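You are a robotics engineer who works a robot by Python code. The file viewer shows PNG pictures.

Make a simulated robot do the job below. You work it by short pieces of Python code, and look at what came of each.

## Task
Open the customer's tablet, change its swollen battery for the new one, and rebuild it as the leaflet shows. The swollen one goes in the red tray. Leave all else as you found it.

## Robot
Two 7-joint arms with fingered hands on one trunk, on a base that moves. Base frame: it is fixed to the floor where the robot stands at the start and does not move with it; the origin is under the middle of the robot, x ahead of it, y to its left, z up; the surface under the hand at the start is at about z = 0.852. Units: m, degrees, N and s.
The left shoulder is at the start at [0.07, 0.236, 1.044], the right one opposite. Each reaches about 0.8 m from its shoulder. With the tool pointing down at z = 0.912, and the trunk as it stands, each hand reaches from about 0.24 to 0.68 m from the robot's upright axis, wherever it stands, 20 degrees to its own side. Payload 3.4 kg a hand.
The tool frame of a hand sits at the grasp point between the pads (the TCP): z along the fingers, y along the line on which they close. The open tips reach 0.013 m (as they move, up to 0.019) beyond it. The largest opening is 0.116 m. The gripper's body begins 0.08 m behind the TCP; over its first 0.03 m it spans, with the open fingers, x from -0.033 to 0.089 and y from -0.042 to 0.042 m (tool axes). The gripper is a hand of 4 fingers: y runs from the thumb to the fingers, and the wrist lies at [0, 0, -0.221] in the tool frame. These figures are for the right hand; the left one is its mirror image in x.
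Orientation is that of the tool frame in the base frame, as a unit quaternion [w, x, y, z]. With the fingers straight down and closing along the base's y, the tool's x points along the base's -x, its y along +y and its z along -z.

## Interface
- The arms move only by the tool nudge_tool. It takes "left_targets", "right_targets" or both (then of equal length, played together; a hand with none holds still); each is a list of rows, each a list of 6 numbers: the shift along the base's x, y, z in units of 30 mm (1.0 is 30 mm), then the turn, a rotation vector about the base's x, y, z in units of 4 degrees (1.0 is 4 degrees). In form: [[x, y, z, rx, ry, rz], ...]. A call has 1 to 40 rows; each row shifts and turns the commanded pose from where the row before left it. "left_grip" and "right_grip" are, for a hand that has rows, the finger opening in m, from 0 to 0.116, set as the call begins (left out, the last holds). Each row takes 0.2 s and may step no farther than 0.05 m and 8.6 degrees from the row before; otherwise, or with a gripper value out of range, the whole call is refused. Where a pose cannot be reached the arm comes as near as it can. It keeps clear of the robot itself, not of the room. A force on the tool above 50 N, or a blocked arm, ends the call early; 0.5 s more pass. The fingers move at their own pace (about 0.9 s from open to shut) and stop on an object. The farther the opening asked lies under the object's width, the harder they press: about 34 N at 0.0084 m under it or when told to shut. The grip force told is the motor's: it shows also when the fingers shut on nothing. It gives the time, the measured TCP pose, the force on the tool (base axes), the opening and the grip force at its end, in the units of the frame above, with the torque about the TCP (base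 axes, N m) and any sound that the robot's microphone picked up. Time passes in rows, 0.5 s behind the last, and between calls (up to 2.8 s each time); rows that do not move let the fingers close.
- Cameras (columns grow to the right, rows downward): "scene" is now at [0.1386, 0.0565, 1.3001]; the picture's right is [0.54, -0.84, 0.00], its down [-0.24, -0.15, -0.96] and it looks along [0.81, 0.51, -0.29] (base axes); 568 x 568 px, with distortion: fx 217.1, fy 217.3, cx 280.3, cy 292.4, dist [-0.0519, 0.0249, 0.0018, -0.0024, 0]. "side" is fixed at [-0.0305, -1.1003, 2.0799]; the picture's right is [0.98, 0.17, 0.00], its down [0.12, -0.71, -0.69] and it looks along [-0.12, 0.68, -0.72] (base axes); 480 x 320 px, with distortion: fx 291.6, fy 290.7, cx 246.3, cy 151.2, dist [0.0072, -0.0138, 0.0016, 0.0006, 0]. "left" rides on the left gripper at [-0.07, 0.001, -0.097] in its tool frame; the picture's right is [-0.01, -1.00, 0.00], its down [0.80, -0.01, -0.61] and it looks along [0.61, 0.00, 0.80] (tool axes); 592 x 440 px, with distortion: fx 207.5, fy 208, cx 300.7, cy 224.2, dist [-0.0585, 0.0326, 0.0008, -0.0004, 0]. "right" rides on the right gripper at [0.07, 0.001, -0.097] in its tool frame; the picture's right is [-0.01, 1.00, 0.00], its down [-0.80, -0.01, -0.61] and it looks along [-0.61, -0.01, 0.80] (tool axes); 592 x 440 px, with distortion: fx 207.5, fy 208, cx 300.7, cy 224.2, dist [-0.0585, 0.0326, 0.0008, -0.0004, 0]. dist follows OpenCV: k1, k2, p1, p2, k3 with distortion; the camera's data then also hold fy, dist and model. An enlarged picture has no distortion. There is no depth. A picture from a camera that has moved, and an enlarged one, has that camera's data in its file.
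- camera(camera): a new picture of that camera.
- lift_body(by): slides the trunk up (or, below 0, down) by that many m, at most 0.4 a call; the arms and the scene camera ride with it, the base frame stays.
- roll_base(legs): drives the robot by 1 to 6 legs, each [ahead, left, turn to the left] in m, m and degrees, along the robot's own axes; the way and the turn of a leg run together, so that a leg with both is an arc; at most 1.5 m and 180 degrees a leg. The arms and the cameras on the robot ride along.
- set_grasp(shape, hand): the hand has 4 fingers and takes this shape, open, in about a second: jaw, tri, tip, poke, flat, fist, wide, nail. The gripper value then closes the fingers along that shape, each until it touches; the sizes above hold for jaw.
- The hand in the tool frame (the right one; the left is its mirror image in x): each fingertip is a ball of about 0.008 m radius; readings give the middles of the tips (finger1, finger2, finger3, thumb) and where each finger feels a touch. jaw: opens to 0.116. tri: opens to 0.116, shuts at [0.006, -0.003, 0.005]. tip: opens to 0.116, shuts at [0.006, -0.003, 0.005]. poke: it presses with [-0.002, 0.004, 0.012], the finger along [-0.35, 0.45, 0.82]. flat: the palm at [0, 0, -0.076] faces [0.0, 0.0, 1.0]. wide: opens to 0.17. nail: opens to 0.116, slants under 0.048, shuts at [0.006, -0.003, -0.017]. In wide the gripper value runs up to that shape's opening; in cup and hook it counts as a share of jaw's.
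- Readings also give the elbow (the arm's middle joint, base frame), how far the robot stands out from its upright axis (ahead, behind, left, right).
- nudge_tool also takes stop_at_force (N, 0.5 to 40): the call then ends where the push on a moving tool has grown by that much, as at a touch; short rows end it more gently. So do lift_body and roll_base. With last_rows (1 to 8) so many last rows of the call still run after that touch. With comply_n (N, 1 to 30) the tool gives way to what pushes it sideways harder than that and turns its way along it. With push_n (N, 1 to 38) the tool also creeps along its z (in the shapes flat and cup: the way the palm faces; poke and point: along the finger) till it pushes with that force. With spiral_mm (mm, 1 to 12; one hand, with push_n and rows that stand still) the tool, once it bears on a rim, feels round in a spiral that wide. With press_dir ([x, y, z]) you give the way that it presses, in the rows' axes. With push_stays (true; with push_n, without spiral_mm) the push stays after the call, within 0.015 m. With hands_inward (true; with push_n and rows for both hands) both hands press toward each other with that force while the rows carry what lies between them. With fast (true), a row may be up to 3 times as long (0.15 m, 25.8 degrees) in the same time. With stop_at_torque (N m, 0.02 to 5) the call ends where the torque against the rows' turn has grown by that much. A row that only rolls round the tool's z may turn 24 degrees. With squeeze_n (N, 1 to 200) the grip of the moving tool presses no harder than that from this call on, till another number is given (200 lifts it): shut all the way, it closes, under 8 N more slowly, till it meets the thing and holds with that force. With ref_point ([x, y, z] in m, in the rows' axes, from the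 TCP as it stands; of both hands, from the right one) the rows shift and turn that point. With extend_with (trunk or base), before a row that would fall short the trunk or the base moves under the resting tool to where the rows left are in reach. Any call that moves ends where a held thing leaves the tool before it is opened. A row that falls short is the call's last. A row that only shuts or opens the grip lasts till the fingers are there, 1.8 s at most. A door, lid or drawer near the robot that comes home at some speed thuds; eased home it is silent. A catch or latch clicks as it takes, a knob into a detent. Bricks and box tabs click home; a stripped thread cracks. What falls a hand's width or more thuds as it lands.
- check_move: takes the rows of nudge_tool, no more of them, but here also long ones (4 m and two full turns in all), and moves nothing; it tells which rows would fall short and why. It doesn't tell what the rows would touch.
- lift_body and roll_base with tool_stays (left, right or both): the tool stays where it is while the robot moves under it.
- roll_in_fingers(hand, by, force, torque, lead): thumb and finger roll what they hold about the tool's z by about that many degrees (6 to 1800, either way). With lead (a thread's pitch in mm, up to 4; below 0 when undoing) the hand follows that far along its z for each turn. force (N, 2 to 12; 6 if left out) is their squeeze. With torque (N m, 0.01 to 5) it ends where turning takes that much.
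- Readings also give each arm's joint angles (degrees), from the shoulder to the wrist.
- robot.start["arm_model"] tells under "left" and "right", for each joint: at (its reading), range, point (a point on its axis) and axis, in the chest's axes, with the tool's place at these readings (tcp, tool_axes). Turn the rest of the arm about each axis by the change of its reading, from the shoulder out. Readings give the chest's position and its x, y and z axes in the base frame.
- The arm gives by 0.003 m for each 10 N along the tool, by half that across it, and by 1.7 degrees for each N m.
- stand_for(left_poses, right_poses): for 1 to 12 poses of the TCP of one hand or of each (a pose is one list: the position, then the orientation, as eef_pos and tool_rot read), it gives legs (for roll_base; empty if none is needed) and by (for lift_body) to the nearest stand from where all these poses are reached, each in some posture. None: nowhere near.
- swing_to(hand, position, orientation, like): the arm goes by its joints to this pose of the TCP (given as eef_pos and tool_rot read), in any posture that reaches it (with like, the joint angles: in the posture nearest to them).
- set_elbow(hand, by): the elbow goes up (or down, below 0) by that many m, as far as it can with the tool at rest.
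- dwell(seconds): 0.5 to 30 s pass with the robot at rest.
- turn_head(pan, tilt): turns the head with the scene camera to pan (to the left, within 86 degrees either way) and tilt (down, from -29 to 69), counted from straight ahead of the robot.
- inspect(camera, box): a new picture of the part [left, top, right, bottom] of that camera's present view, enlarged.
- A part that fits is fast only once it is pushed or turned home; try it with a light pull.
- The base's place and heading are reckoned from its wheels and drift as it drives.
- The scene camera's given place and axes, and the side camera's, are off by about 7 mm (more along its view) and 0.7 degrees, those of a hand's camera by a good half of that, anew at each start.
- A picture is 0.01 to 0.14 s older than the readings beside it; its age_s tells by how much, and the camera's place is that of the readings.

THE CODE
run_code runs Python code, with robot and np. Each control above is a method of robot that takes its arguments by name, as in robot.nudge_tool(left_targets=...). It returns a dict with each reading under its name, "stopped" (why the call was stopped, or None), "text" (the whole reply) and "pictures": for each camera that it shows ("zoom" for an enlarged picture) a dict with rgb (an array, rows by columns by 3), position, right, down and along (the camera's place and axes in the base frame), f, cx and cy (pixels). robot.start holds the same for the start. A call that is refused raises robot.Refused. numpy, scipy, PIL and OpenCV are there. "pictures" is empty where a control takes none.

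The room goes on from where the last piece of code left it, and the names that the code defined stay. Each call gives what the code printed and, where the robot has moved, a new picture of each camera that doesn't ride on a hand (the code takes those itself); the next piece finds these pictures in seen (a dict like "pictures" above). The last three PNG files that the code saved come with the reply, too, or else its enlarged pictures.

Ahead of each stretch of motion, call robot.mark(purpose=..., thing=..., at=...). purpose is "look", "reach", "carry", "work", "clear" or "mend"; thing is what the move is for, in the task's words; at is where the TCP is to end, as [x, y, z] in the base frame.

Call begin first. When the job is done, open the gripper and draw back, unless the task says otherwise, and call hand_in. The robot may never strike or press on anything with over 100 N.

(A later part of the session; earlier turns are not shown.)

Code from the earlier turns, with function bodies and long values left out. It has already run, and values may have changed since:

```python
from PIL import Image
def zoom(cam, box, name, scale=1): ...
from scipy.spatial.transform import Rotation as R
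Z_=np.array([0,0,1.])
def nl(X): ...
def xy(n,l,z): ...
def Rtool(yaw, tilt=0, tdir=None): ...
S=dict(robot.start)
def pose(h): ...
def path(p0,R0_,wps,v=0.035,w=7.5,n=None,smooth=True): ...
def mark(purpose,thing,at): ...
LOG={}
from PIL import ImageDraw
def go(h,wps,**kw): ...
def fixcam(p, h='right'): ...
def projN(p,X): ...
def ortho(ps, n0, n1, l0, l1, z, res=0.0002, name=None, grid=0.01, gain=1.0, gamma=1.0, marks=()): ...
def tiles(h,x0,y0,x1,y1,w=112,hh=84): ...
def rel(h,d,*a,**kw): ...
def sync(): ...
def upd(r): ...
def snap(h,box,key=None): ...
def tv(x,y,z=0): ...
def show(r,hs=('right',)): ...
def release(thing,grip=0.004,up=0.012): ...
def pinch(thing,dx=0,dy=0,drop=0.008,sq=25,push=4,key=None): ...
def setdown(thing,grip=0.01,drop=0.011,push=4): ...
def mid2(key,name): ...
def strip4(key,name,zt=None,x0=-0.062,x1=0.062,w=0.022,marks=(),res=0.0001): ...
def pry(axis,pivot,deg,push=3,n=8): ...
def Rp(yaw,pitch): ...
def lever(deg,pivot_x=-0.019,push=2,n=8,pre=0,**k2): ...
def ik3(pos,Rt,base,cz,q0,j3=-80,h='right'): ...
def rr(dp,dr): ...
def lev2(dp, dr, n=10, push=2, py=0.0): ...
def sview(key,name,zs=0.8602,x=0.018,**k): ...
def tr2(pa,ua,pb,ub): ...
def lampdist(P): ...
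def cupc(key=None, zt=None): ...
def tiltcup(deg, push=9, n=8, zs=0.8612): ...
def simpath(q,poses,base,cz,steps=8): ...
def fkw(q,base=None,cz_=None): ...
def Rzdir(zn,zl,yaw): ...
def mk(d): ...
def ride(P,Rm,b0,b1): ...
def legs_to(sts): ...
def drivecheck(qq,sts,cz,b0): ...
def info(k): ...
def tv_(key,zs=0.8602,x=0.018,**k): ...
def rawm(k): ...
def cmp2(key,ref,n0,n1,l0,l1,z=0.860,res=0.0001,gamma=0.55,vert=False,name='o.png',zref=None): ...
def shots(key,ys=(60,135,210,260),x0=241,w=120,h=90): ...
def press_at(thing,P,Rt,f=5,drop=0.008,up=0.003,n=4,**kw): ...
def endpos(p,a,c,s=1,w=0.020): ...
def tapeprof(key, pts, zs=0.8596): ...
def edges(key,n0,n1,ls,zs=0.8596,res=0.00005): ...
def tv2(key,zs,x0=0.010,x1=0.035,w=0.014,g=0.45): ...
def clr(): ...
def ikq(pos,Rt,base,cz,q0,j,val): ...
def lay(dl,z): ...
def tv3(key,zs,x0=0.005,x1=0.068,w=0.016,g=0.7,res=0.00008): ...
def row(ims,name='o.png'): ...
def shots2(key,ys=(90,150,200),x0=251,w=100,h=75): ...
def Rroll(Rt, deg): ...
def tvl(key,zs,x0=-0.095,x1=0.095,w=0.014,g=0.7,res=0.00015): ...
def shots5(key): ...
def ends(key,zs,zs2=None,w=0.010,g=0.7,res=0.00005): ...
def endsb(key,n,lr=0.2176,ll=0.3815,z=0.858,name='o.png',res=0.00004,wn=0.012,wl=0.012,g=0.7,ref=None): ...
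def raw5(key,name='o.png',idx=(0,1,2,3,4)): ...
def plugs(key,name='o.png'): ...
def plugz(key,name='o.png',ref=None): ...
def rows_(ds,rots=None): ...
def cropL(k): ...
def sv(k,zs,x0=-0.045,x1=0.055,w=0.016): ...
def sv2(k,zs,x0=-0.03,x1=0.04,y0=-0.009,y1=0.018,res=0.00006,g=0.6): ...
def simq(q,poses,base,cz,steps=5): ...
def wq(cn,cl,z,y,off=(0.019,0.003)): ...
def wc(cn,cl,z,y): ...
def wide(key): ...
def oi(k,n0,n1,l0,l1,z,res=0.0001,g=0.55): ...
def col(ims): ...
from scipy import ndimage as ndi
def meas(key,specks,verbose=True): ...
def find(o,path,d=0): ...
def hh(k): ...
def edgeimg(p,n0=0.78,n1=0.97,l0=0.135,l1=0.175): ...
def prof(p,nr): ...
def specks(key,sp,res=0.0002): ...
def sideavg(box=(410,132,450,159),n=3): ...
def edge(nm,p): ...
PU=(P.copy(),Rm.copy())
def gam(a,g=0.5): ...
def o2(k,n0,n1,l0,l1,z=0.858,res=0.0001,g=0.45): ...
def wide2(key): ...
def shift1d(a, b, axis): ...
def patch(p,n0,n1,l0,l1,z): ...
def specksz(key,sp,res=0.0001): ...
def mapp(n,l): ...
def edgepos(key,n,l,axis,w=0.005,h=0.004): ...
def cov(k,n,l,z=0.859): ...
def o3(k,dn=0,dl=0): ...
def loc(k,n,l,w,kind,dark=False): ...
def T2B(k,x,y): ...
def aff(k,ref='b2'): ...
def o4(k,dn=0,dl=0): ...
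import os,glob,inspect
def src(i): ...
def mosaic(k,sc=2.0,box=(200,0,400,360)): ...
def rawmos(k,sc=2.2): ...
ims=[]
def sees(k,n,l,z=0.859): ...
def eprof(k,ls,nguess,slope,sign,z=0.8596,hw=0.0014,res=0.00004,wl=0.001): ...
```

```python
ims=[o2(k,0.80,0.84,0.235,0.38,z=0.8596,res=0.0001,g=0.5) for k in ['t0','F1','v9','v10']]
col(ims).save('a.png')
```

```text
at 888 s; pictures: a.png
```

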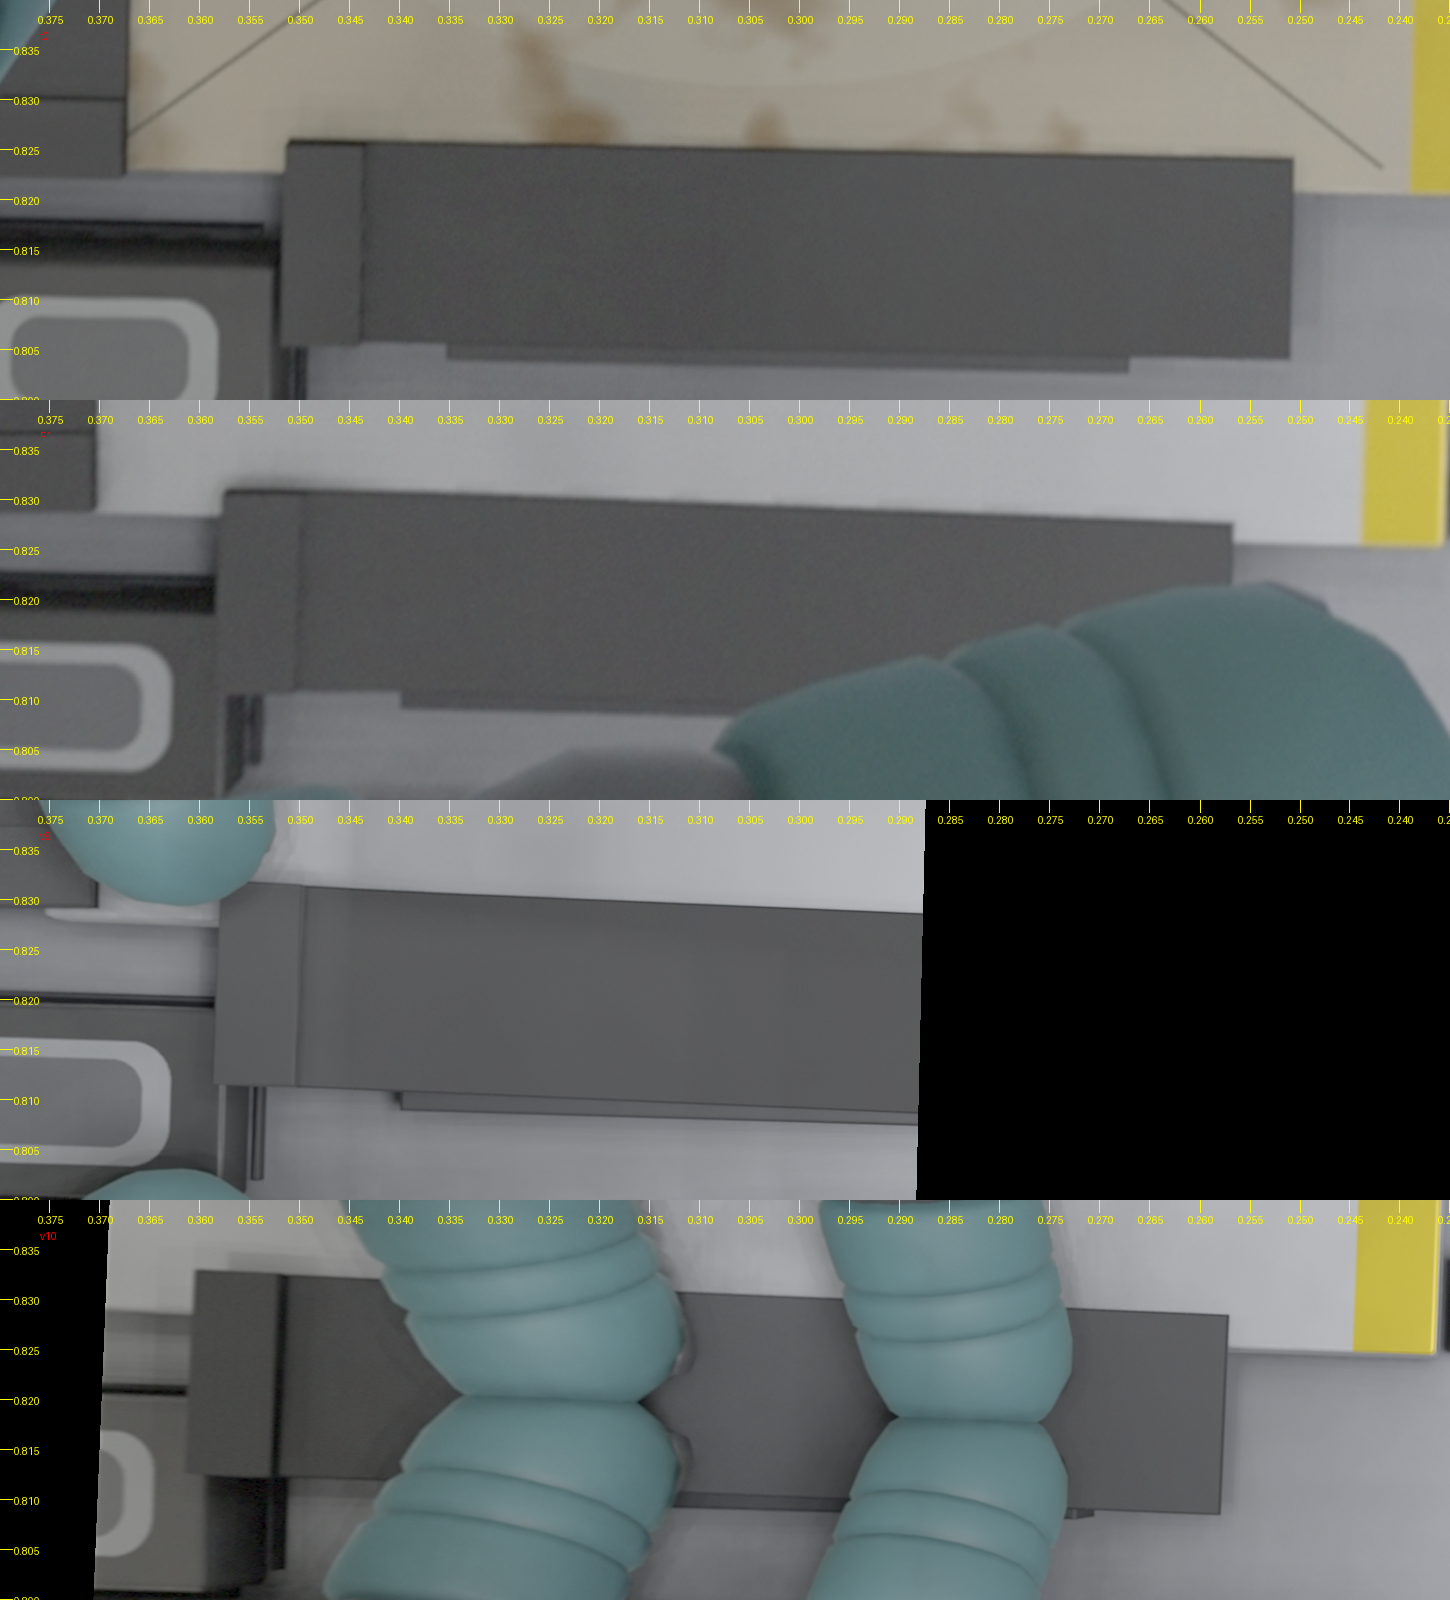

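```python
def tabview(k,dn=0,dl=0):
    v=LOG[k];v=v if isinstance(v,list) else [v];c=nl(fixcam(v[0])['position'])
    im=o2(k,0.800+dn,0.835+dn,0.338+dl,0.378+dl,z=0.8596,res=0.00007,g=0.45)
    ImageDraw.Draw(im).text((40,45),'tn %.2f tl %.2f'%((c[0]-0.812)/(c[2]-0.8596),(c[1]-0.357)/(c[2]-0.8596)),fill=(255,0,0));return im
a=Image.new('RGB',(1713,1000))
for i,(k,dn,dl) in enumerate([('t0',-0.005,-0.005),('n1',0.002,-0.001),('n6m',0.002,0),('F1',0,0),('v9',0,0),('v10',0.001,0.001)]):
    a.paste(tabview(k,dn,dl),((i%3)*571,(i//3)*500))
a.save('a.png')
def one(k,n,l0,l1,sign,hw=0.001,z=0.8596,res=0.00004):
    v=LOG[k];v=v if isinstance(v,list) else [v]
    im=ortho(v,n-hw,n+hw,l0,l1,z,res).astype(float).mean((1,2));gr=np.gradient(ndi.gaussian_filter1d(im,2.5))*sign
    i=np.argmax(gr[3:-3])+3;w=np.clip(gr-0.4*gr[i],0,None);w[:max(0,i-12)]=0;w[i+13:]=0
    return n+hw-((w*np.arange(len(w))).sum()/w.sum()+.5)*res
for k,nt,lt,no,lo in [('t0',0.8055,0.3465,0.8102,0.368),('n1',0.8132,0.350,0.8183,0.372),('F1',0.8105,0.3515,0.8156,0.372),('v9',0.8114,0.3515,0.8161,0.372)]:
    a_=one(k,nt,lt-0.001,lt+0.001,1);b_=one(k,no,lo-0.002,lo+0.002,1);print(k,round(a_*1e3,2),round(b_*1e3,2),round((a_-b_)*1e3,2))
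```

```text
t0 805.33 810.12 -4.79
n1 813.27 818.1 -4.84
F1 810.56 815.58 -5.02
v9 811.23 816.01 -4.78
at 888 s; pictures: a.png
```

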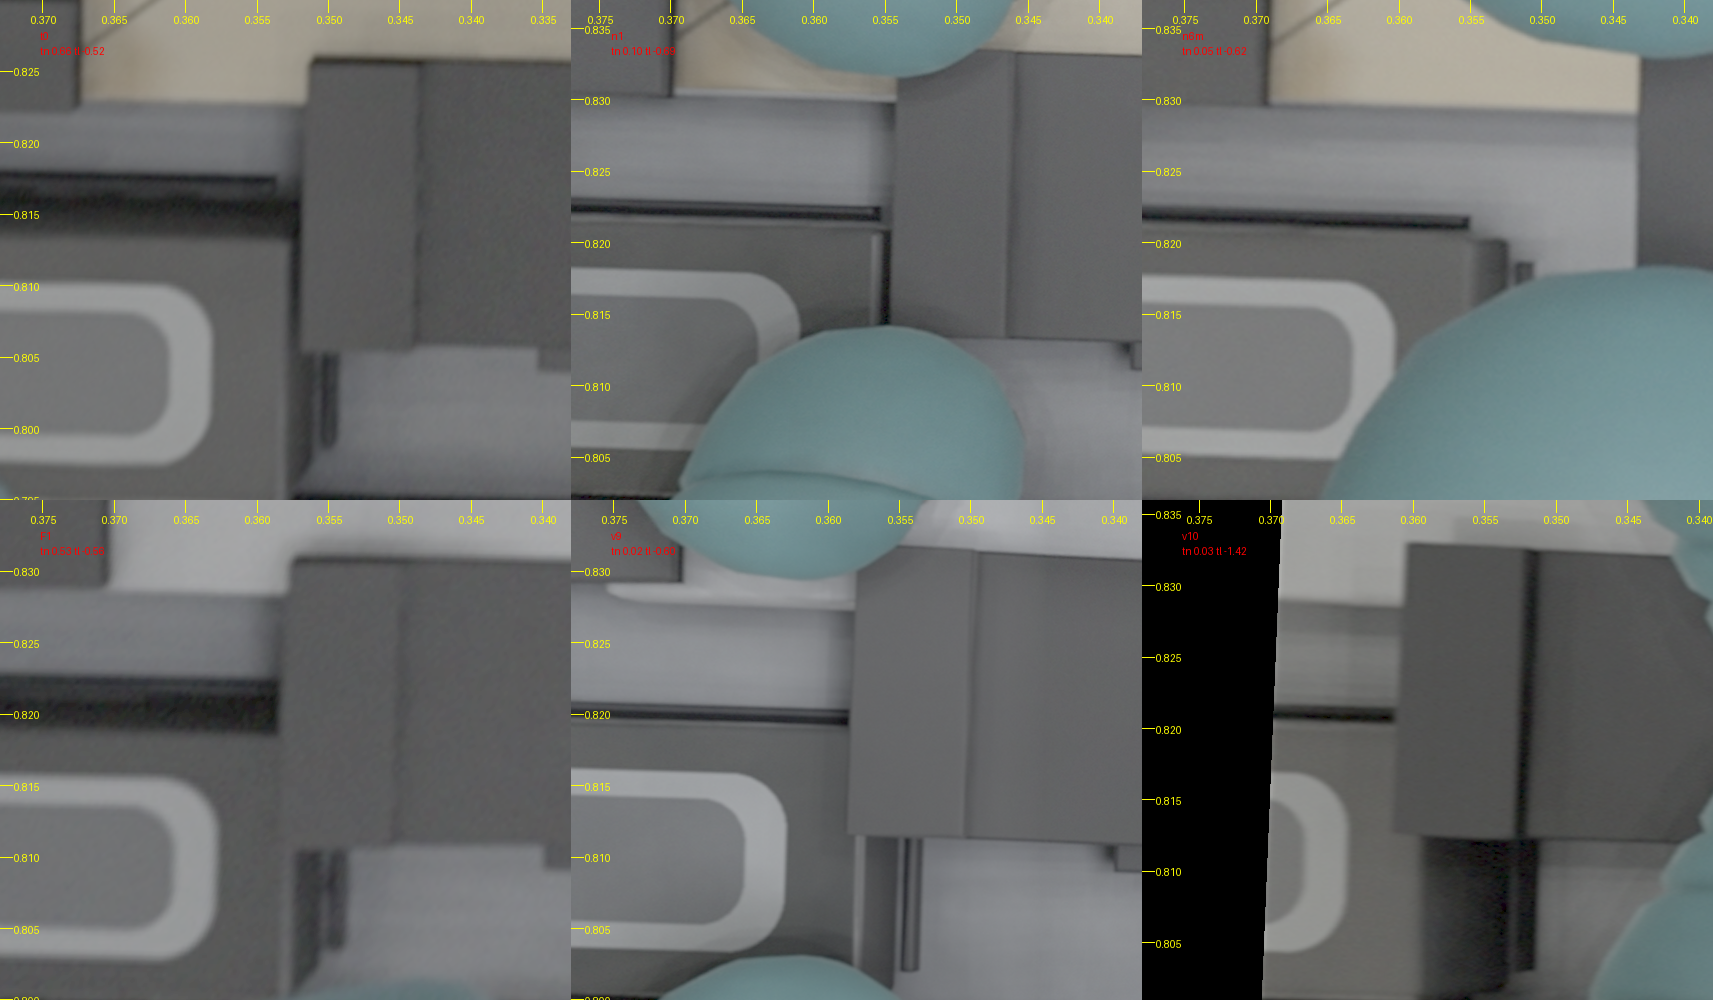

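```python
P,Rm=pose('right');Rt=Rtool(178.0)
rv=np.degrees(R.from_matrix(Rt@Rm.T).as_rotvec());piv=Rm@np.array([0.0195,0.018,0.0204]);print(rv,nl(P+piv),nl(P+piv-Rt@np.array([0.0195,0.018,0.0204])),nl(PU[0]))
mark('mend','back cover, lift it off again',PU[0]+0.02*Z_)
r=upd(robot.nudge_tool(right_targets=[[0,0,0]+[float(a) for a in rv/7/4]]*7+[[0]*6],ref_point=[float(a) for a in piv],push_n=3,press_dir=[0,0,-1]));show(r)
r=upd(robot.nudge_tool(right_targets=[[0]*6]*5,push_n=8));show(r);print(S['right_fingertips'])
wide('R1')
c=snap('right',[241,130,361,220],'R1z');row([Image.fromarray(c['rgb']),Image.fromarray(LOG['C22'][0]['rgb']) if False else Image.fromarray(LOG['C21']['rgb'])],'o2.png')
ortho(LOG['R1'],0.72,0.96,0.08,0.47,0.8615,0.0003,'o.png',gamma=0.8);0
```

```text
[-25.9839  -3.3959  -0.3596] [0.878  0.2586 0.8612] [0.8591 0.2773 0.8816] [0.8585 0.2782 0.8819]
right nl [0.8582 0.2772 0.8805] yaw 177.5 z [ 0.    -0.006 -1.   ] F [ 0.5 -1.   2.4] T [0.02, -0.05, -0.03] w 0.006 gf 24.7 q [-8, 91, -37, 78, -76, 45, -17] elb 0.20
  t 890.1 right_touch: [[0.0179, 0.0076, 0.004], -, -, [0.0186, -0.0054, 0.0036]] | heard: pop
right nl [0.8581 0.2778 0.8789] yaw 177.6 z [ 0.005 -0.006 -1.   ] F [-0.6 -1.5  5.2] T [-0.02, -0.11, 0.01] w 0.0061 gf 25.3 q [-8, 90, -37, 77, -77, 45, -17] elb 0.20
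  t 891.7 right_mean force: [0.47, -0.76, 6.04] | right_touch: [[0.0192, 0.0069, 0.0042], -, -, [0.0187, -0.0046, 0.0047]]
[[0.0196, 0.0105, 0.0029], [-0.0199, 0.0046, 0.0037], [-0.0189, -0.0054, 0.0036], [0.0186, -0.0097, 0.0027]]
at 892 s; pictures: scene, side, o2.png, o.png
```

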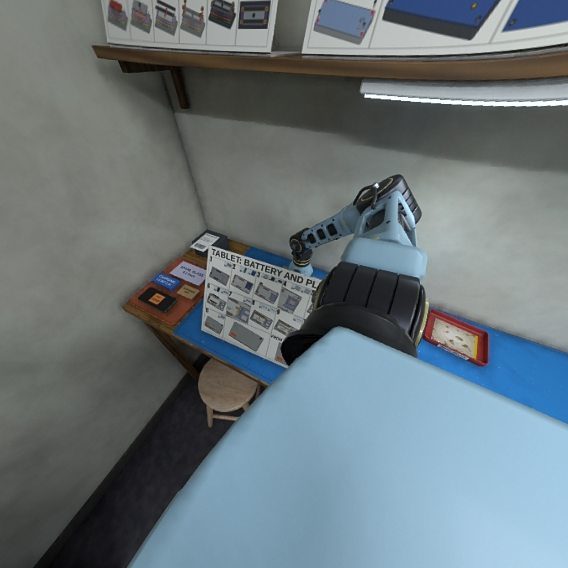

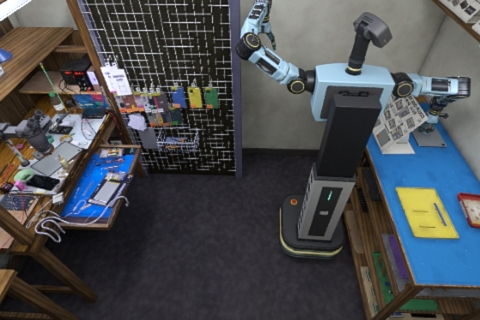

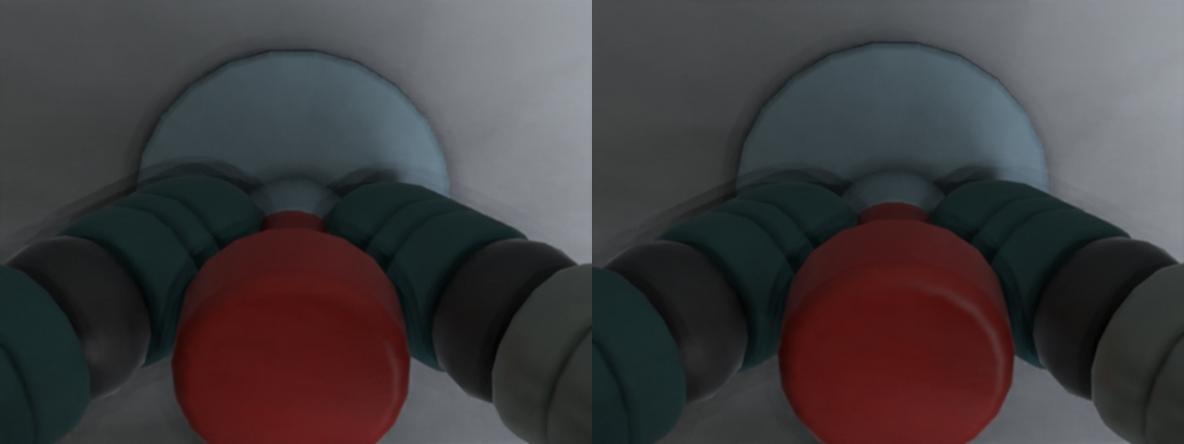

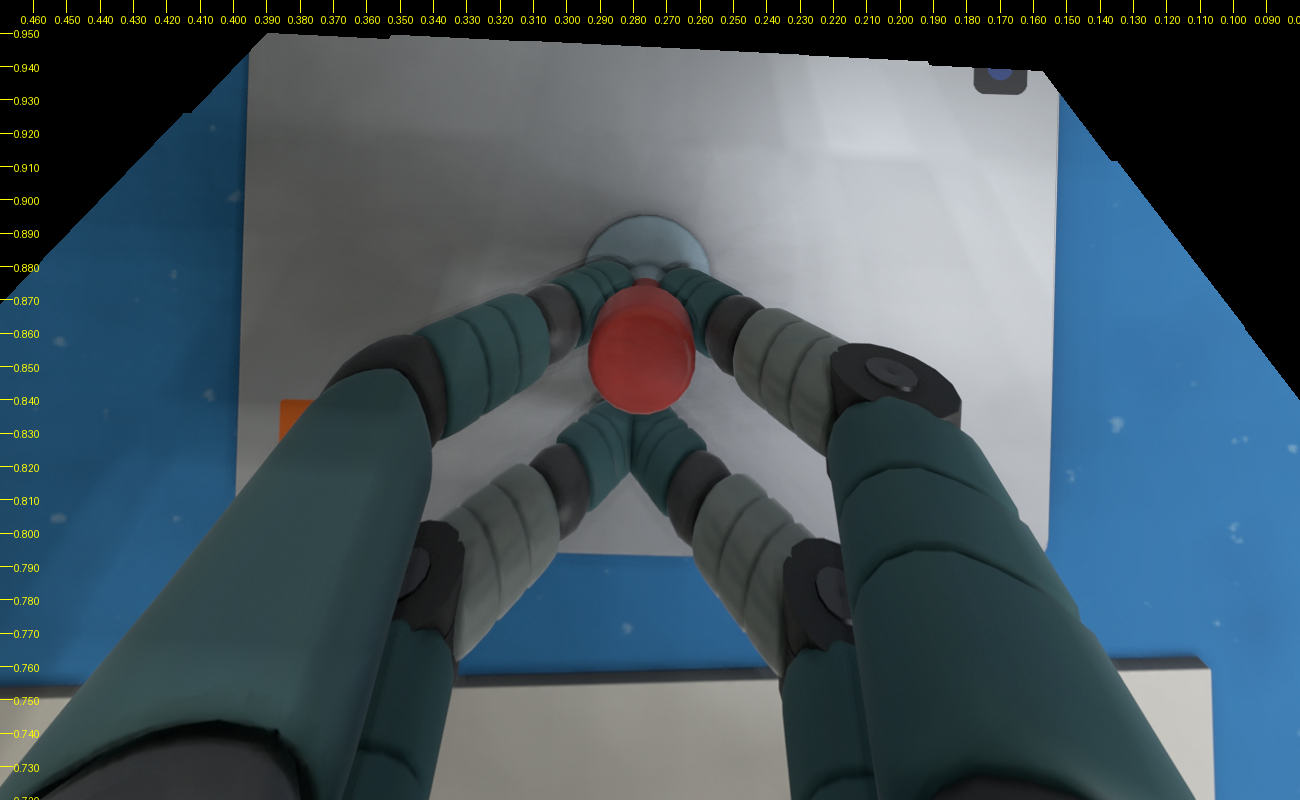

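```python
PR1=pose('right')
r=rel('right',[0,0,0.018],7,hold=3,stop_at_force=12)
wide('R2')
ortho(LOG['R2'],0.72,0.96,0.08,0.47,0.8535,0.0003,'o.png',gamma=0.8)
p=zoom('side',[395,115,460,160],'o2.png',2)
th=88.8
B=[wc(0.8762,0.24,0.904,178.0),wc(0.872,0.10,0.906,th+80),wc(0.84,-0.02,0.906,th+20),wc(0.70,-0.035,0.904,th),wc(0.657,-0.035,0.892,th)]
rows=path(*pose('right'),B,v=0.028,w=6.5);print(len(rows));c=robot.check_move(right_targets=rows);print(c['text'][:300])
b=S['robot x, y, heading'];cz=S['chest position'][2];q=S['right_joint angles']
print(simq(q,B,b,cz))
```

```text
right nl [0.8583 0.2781 0.8954] yaw 177.5 z [-0.001 -0.006 -1.   ] F [ 0.6  0.8 -1.2] T [-0.01, 0.01, -0.01] w 0.006 gf 25.0 q [-9, 94, -39, 80, -73, 44, -18] elb 0.22
  t 894.4 right_mean force: [-0.05, 0.12, -1.05] | right_touch: [[0.0186, 0.0077, 0.0031], -, -, [0.0194, -0.005, 0.0034]]
25
every row is in reach
right fingertips at the last pose, as now bent (base frame): [[0.645, 0.071, 0.888], [0.646, 0.109, 0.889], [0.656, 0.111, 0.888], [0.665, 0.075, 0.889]]
({'err': np.float64(0.0), 'clr': np.float64(0.103), 'lamp': np.float64(0.082), 'jump': 8, 'mar': 10}, [array([ -9., 103., -50.,  87., -63.,  35., -23.]), array([  8., 113., -87.,  98., -38.,  19., -43.]), array([  23.,  117., -114.,  101.,   -7.,   13.,  -25.]), array([  32.,  123., -128.,  127.,   -2.,  -10.,  -18.]), array([  39.,  120., -136.,  131.,   -9.,  -19.,  -14.])])
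at 894 s; pictures: scene, side, o.png, o2.png
```

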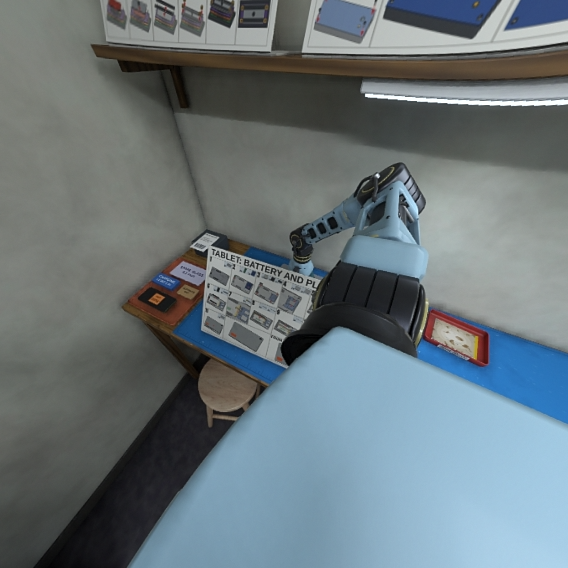

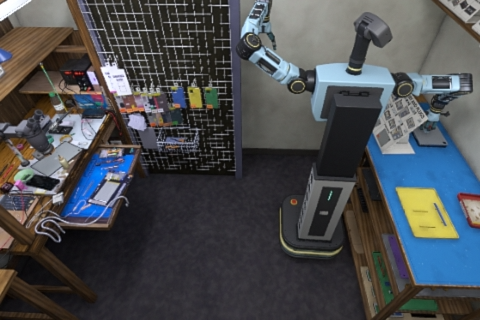

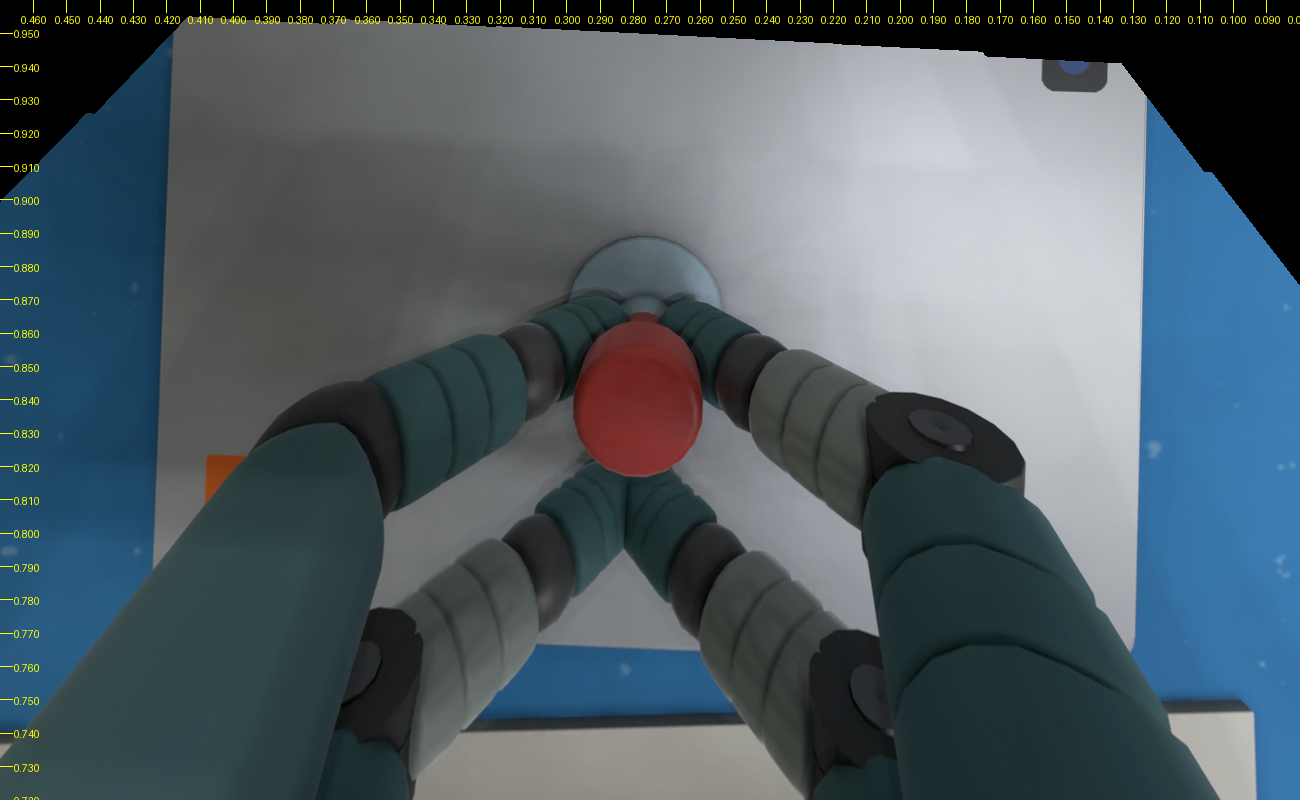

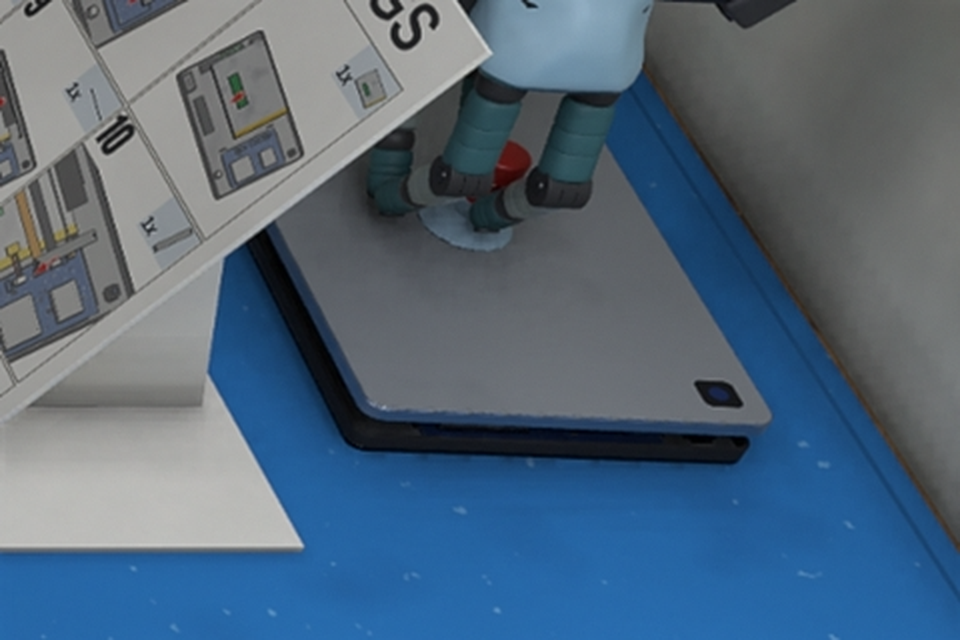

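```python
ps=[snap('side',[x,y,x+60,y+40]) for x in (380,420) for y in (125,160,190)]
ortho(ps,0.55,1.03,-0.35,0.30,0.852,0.0006,'o.png',grid=0.05,gamma=0.8,marks=[(0.792,0.125),(0.96,0.125),(0.792,-0.12),(0.96,-0.12)])
B=[wc(0.8762,0.25,0.899,177.8),wc(0.8762,0.03,0.897,177.8),wc(0.8762,0.0,0.888,177.8)]
print(simq(q,B,b,cz))
C=[(B[-1][0]+0.04*Z_,Rtool(177.8)),(xy(0.85,0.14,0.93),Rtool(140)),(xy(0.825,0.30,0.90),Rp(92,-2)),(xy(0.8205,0.371,0.858),Rp(88.6,-3))]
for czz in (cz,1.277,1.227,1.177): print(czz,simq(q,B+C+[(xy(0.823,0.31,0.945),Rp(88.6,2))],b,czz))
print(robot.check_move(right_targets=path(*pose('right'),B+C,v=0.05,w=8))['text'][:300])
```

```text
({'err': np.float64(0.0), 'clr': np.float64(0.136), 'lamp': np.float64(0.09), 'jump': 9, 'mar': 25}, [array([-10., 100., -46.,  85., -66.,  37., -21.]), array([  27.,  114., -111.,   95.,  -28.,   17.,  -72.]), array([  36.,  114., -121.,   93.,  -24.,   17.,  -79.])])
1.33 ({'err': np.float64(0.297), 'clr': np.float64(0.088), 'lamp': np.float64(0.075), 'jump': 44, 'mar': 0}, [array([-10., 100., -46.,  85., -66.,  37., -21.]), array([  27.,  114., -111.,   95.,  -28.,   17.,  -72.]), array([  36.,  114., -121.,   93.,  -24.,   17.,  -79.]), array([  30.,  121., -114.,   99.,  -27.,   20.,  -77.]), array([-11., 118., -69., 101., -23.,  18., -21.]), array([-57., 127., -24.,  88.,  -4.,  21.,  33.]), array([-65., 116.,  -0.,  82., -50.,  23.,  73.]), array([-39., 120., -23.,  90., -45.,  34.,  68.])])
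1.277 ({'err': np.float64(0.0), 'clr': np.float64(0.081), 'lamp': np.float64(0.099), 'jump': 11, 'mar': 1}, [array([  2., 109., -55.,  92., -62.,  40., -22.]), array([  30.,  125., -107.,  102.,  -41.,   24.,  -62.]), array([  36.,  125., -115.,  100.,  -39.,   23.,  -68.]), array([  33.,  132., -110.,  104.,  -39.,   27.,  -68.]), array([  0., 127., -75., 106., -31.,  24., -15.]), array([-41., 130., -33.,  94., -13.,  24.,  40.]), array([-64., 131., -14.,  78.,  -9.,  27.,  47.]), array([-39., 138., -35.,  95., -10.,  32.,  45.])])
1.227 ({'err': np.float64(0.0), 'clr': np.float64(0.076), 'lamp': np.float64(0.128), 'jump': 10, 'mar': 0}, [array([  3., 118., -55.,  96., -55.,  42., -25.]), array([  30.,  134., -103.,  107.,  -44.,   30.,  -61.]), array([  35.,  134., -110.,  105.,  -43.,   30.,  -66.]), array([  30.,  140., -105.,  108.,  -38.,   33.,  -70.]), array([  1., 136., -75., 110., -25.,  29., -20.]), array([-34., 138., -40.,  99.,  -3.,  28.,  33.]), array([-54., 138., -24.,  84.,   1.,  30.,  41.]), array([-34., 146., -41.,  98.,  -2.,  37.,  39.])])
1.177 ({'err': np.float64(0.001), 'clr': np.float64(0.067), 'lamp': np.float64(0.165), 'jump': 28, 'mar': 0}, [array([  8., 125., -56.,  99., -51.,  47., -27.]), array([ 32., 143., -99., 110., -45.,  38., -60.]), array([  35.,  143., -105.,  108.,  -46.,   38.,  -64.]), array([  14.,  146., -100.,  109.,  -14.,   36.,  -87.]), array([ -5., 146., -74., 112.,  -6.,  34., -34.]), array([-29., 146., -46., 102.,   4.,  34.,  28.]), array([-46., 144., -32.,  89.,   8.,  34.,  36.]), array([-22., 146., -42.,  99., -14.,  44.,  48.])])
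every row is in reach
right fingertips at the last pose, as now bent (base frame): [[0.74, 0.481, 0.853], [0.742, 0.519, 0.856], [0.751, 0.521, 0.855], [0.761, 0.485, 0.854]]
at 894 s; pictures: scene, side, o.png
```

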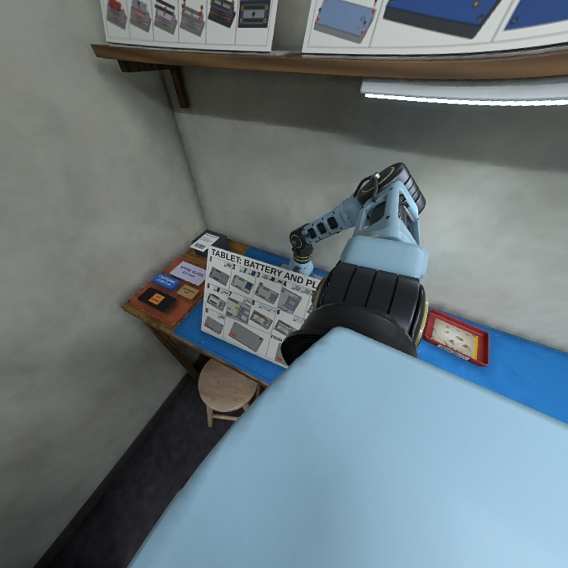

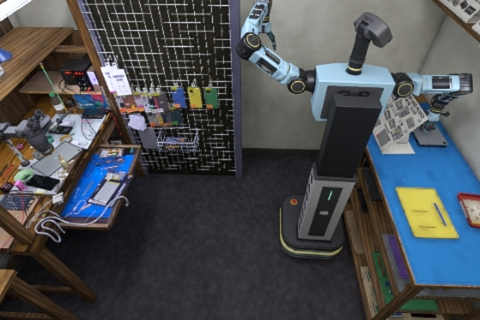

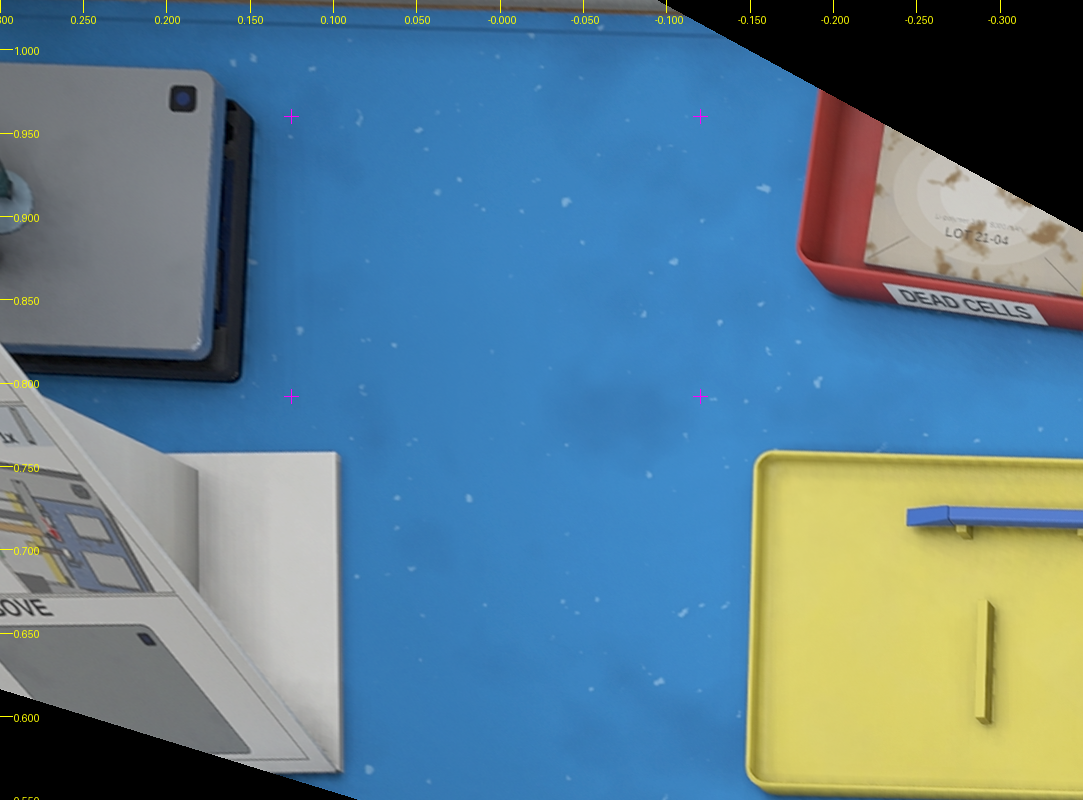

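```python
mark('carry','back cover, rested beside the tablet',wc(0.8762,0.0,0.877,177.8)[0])
r=go('right',B,v=0.03)
r=rel('right',[0,0,-0.016],8,stop_at_force=1.8)
CP2=pose('right');print(clr(),lampdist(np.array(S['right_elbow'])))
wide('R3')
ortho(LOG['R3'],0.76,0.98,-0.16,0.42,0.857,0.0004,'o.png',gamma=0.8,grid=0.02);0
```

```text
right nl [0.8572 0.0016 0.8872] yaw 178.2 z [-0.001 -0.002 -1.   ] F [-1.3 -0.9 -0.1] T [0.01, 0.01, -0.02] w 0.0056 gf 24.7 q [35, 113, -121, 92, -19, 17, -83] elb 0.29
  t 897.2 right_touch: [[0.0177, 0.0054, 0.0027], -, -, [0.0176, -0.0048, 0.0028]]
right nl [0.8584 0.0016 0.877 ] yaw 178.1 z [-0.001 -0.002 -1.   ] F [ 0.6 -0.4 -1.3] T [0.01, 0.03, 0.03] w 0.0059 gf 25.0 q [37, 111, -123, 90, -18, 17, -84] elb 0.27
  t 899.3 right_touch: [[0.0183, 0.0059, 0.0027], -, -, [0.0182, -0.0055, 0.0024]] | stopped in row 8 (right hand): the force on the tool changed by as much as was asked
0.158 0.11134049648022372
at 899 s; pictures: scene, side, o.png
```

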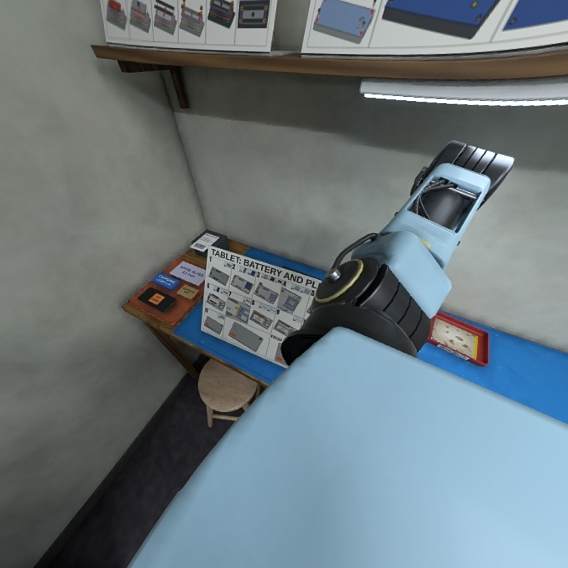

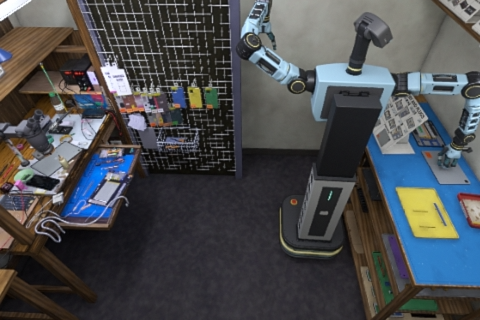

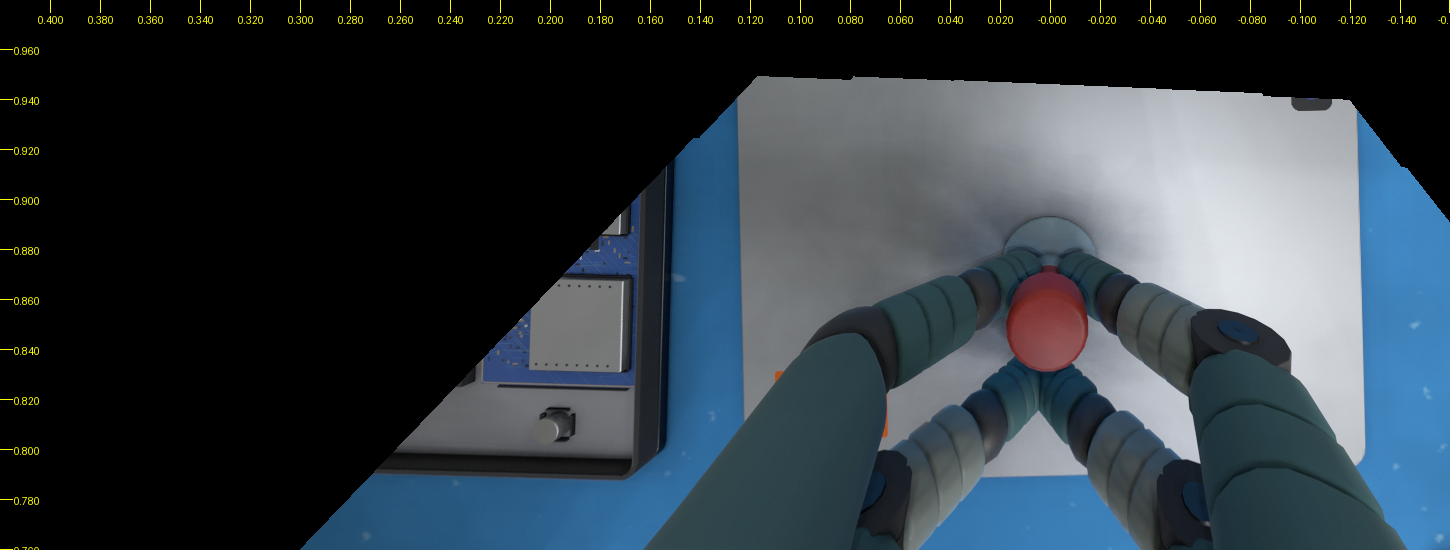

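```python
P,Rm=pose('right')
mark('clear','suction cup on the cover',P+0.045*Z_)
r=upd(robot.nudge_tool(right_targets=[[0,0,-0.0008/0.03,0,0,0],[0]*6],right_grip=0.046));show(r)
a=snap('right',[241,130,361,220],'R3z')
W=[(P+0.048*Z_,Rm),(xy(0.85,0.14,0.955),Rtool(140)),(xy(0.83,0.29,0.955),Rp(95,-2))]
b=S['robot x, y, heading'];cz=S['chest position'][2];q=S['right_joint angles']
info_,qs=simq(q,W,b,cz);print(info_,qs)
assert info_['lamp']>=0.073 and info_['clr']>0.06 and info_['err']<0.01
mark('reach','near tape',xy(0.8205,0.371,0.858))
r=go('right',W,hold=1);print(clr(),lampdist(np.array(S['right_elbow'])))
LOG['R4']=[snap('right',[x,y,x+120,y+90]) for y in (10,80,150,220) for x in (60,150,241,330)]
ortho(LOG['R4'],0.785,0.965,0.14,0.41,0.858,0.00022,'o.png',gamma=0.6,grid=0.01);0
```

```text
right nl [0.858  0.003  0.8761] yaw 178.1 z [ 0.    -0.003 -1.   ] F [-0.6  0.2  0. ] T [0.04, -0.02, -0.03] w 0.0449 gf 0.1 q [37, 111, -123, 90, -18, 17, -84] elb 0.28
  t 900.9 
{'err': np.float64(0.0), 'clr': np.float64(0.12), 'lamp': np.float64(0.076), 'jump': 11, 'mar': 12} [array([  28.,  120., -113.,   98.,  -23.,   20.,  -81.]), array([-12., 124., -70., 104., -15.,  20., -27.]), array([-45., 134., -37.,  95.,   6.,  24.,  21.])]
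right nl [0.8304 0.29   0.9543] yaw 95.2 z [ 0.001  0.032 -0.999] F [-0.  -0.1  0.7] T [0.0, 0.0, -0.01] w 0.045 gf 0.1 q [-43, 133, -37, 95, 2, 23, 23] elb 0.32
  t 904.4 
0.121 0.11572291093721565
at 904 s; pictures: scene, side, o.png
```

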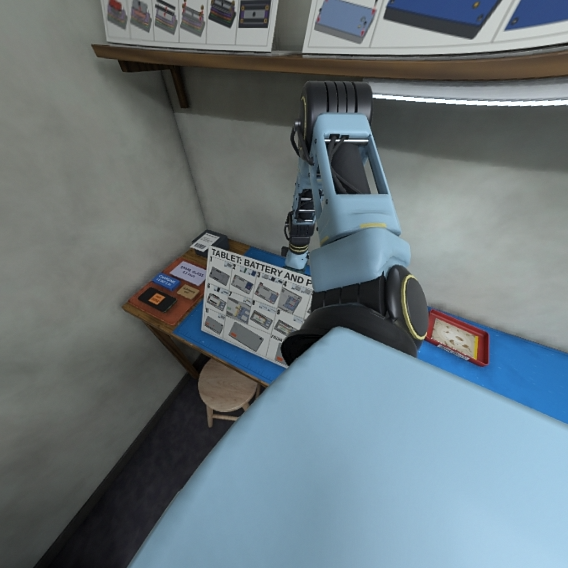

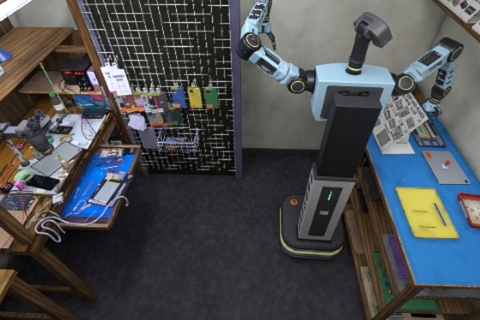

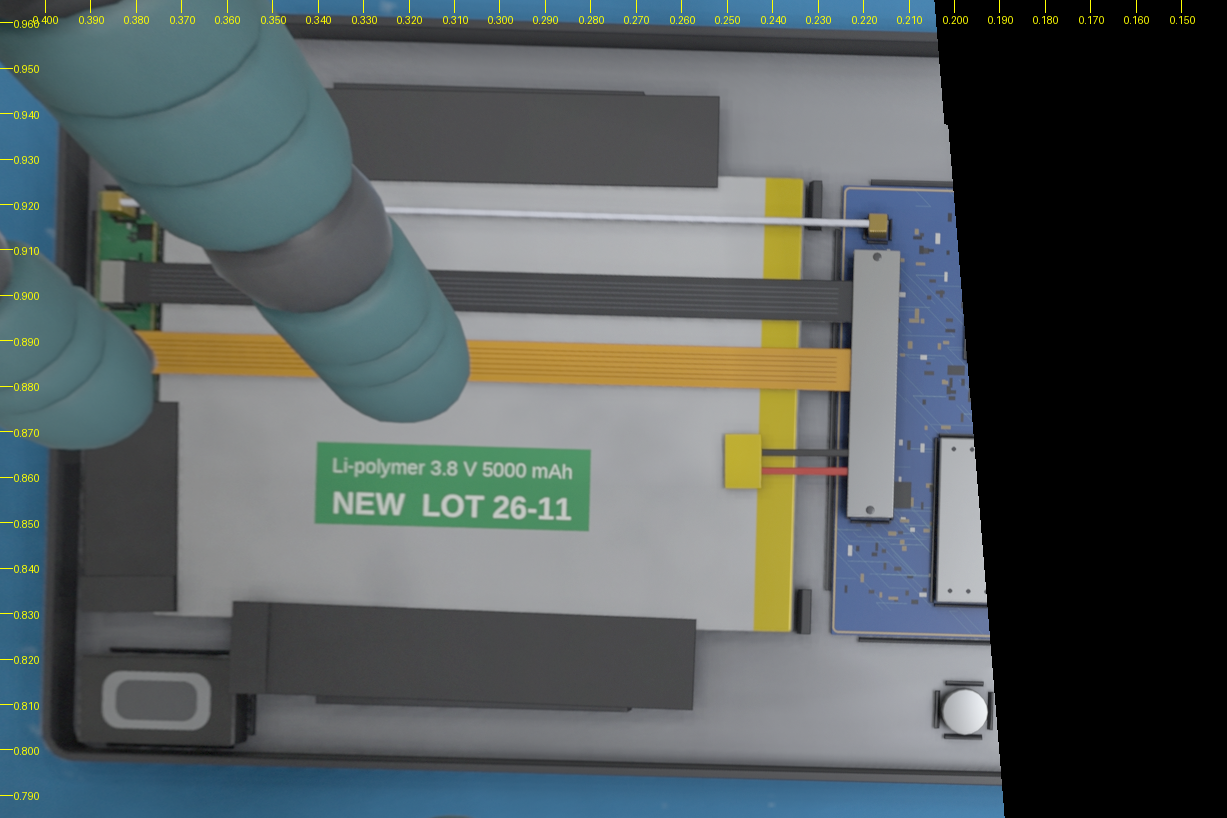

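```python
t1_=tabview('R4')
r=upd(robot.lift_body(by=-0.053));show(r);print(S['chest position'],clr())
r=upd(robot.set_grasp(shape='nail',hand='right'));show(r)
Rt=Rp(88.6,-3)
W=[(xy(0.823,0.355,0.876),Rt),(xy(0.8212,0.3725,0.8600),Rt)]
b=S['robot x, y, heading'];cz=S['chest position'][2];q=S['right_joint angles']
info_,qs=simq(q,W+[(xy(0.8212,0.3725,0.849),Rt),(xy(0.8212,0.371,0.850),Rp(88.6,9)),(xy(0.8215,0.33,0.92),Rp(88.6,0))],b,cz);print(info_,qs)
assert info_['err']<0.01 and info_['clr']>0.06
r=go('right',W,v=0.014,grip=0.0145,hold=2);print(clr())
LOG['R5']=tiles('right',215,0,390,260,120,90)
row([t1_,tabview('R5'),tabview('n1',0.002,-0.001)],'o.png')
row([sv2(k,0.8596,x0=-0.03,x1=0.05,y0=-0.022,y1=0.022,res=0.0001) for k in('R5','n1','n2')],'o2.png')
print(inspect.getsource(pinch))
```

```text
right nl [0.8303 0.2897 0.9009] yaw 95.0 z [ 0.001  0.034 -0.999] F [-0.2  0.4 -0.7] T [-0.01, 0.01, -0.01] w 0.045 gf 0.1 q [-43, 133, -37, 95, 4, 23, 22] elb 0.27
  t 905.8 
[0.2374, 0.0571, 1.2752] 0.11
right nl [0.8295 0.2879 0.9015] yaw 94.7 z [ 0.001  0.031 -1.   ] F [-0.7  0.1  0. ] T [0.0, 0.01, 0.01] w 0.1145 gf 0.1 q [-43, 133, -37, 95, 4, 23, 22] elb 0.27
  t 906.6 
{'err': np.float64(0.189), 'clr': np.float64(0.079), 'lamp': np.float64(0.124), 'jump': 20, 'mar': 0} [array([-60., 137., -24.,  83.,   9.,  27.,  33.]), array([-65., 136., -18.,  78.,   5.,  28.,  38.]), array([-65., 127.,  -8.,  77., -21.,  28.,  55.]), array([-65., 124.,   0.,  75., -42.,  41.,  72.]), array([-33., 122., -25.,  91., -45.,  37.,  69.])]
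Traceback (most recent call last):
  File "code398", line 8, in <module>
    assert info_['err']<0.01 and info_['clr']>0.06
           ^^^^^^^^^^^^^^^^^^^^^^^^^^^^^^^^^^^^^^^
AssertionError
at 907 s; pictures: scene, side
```

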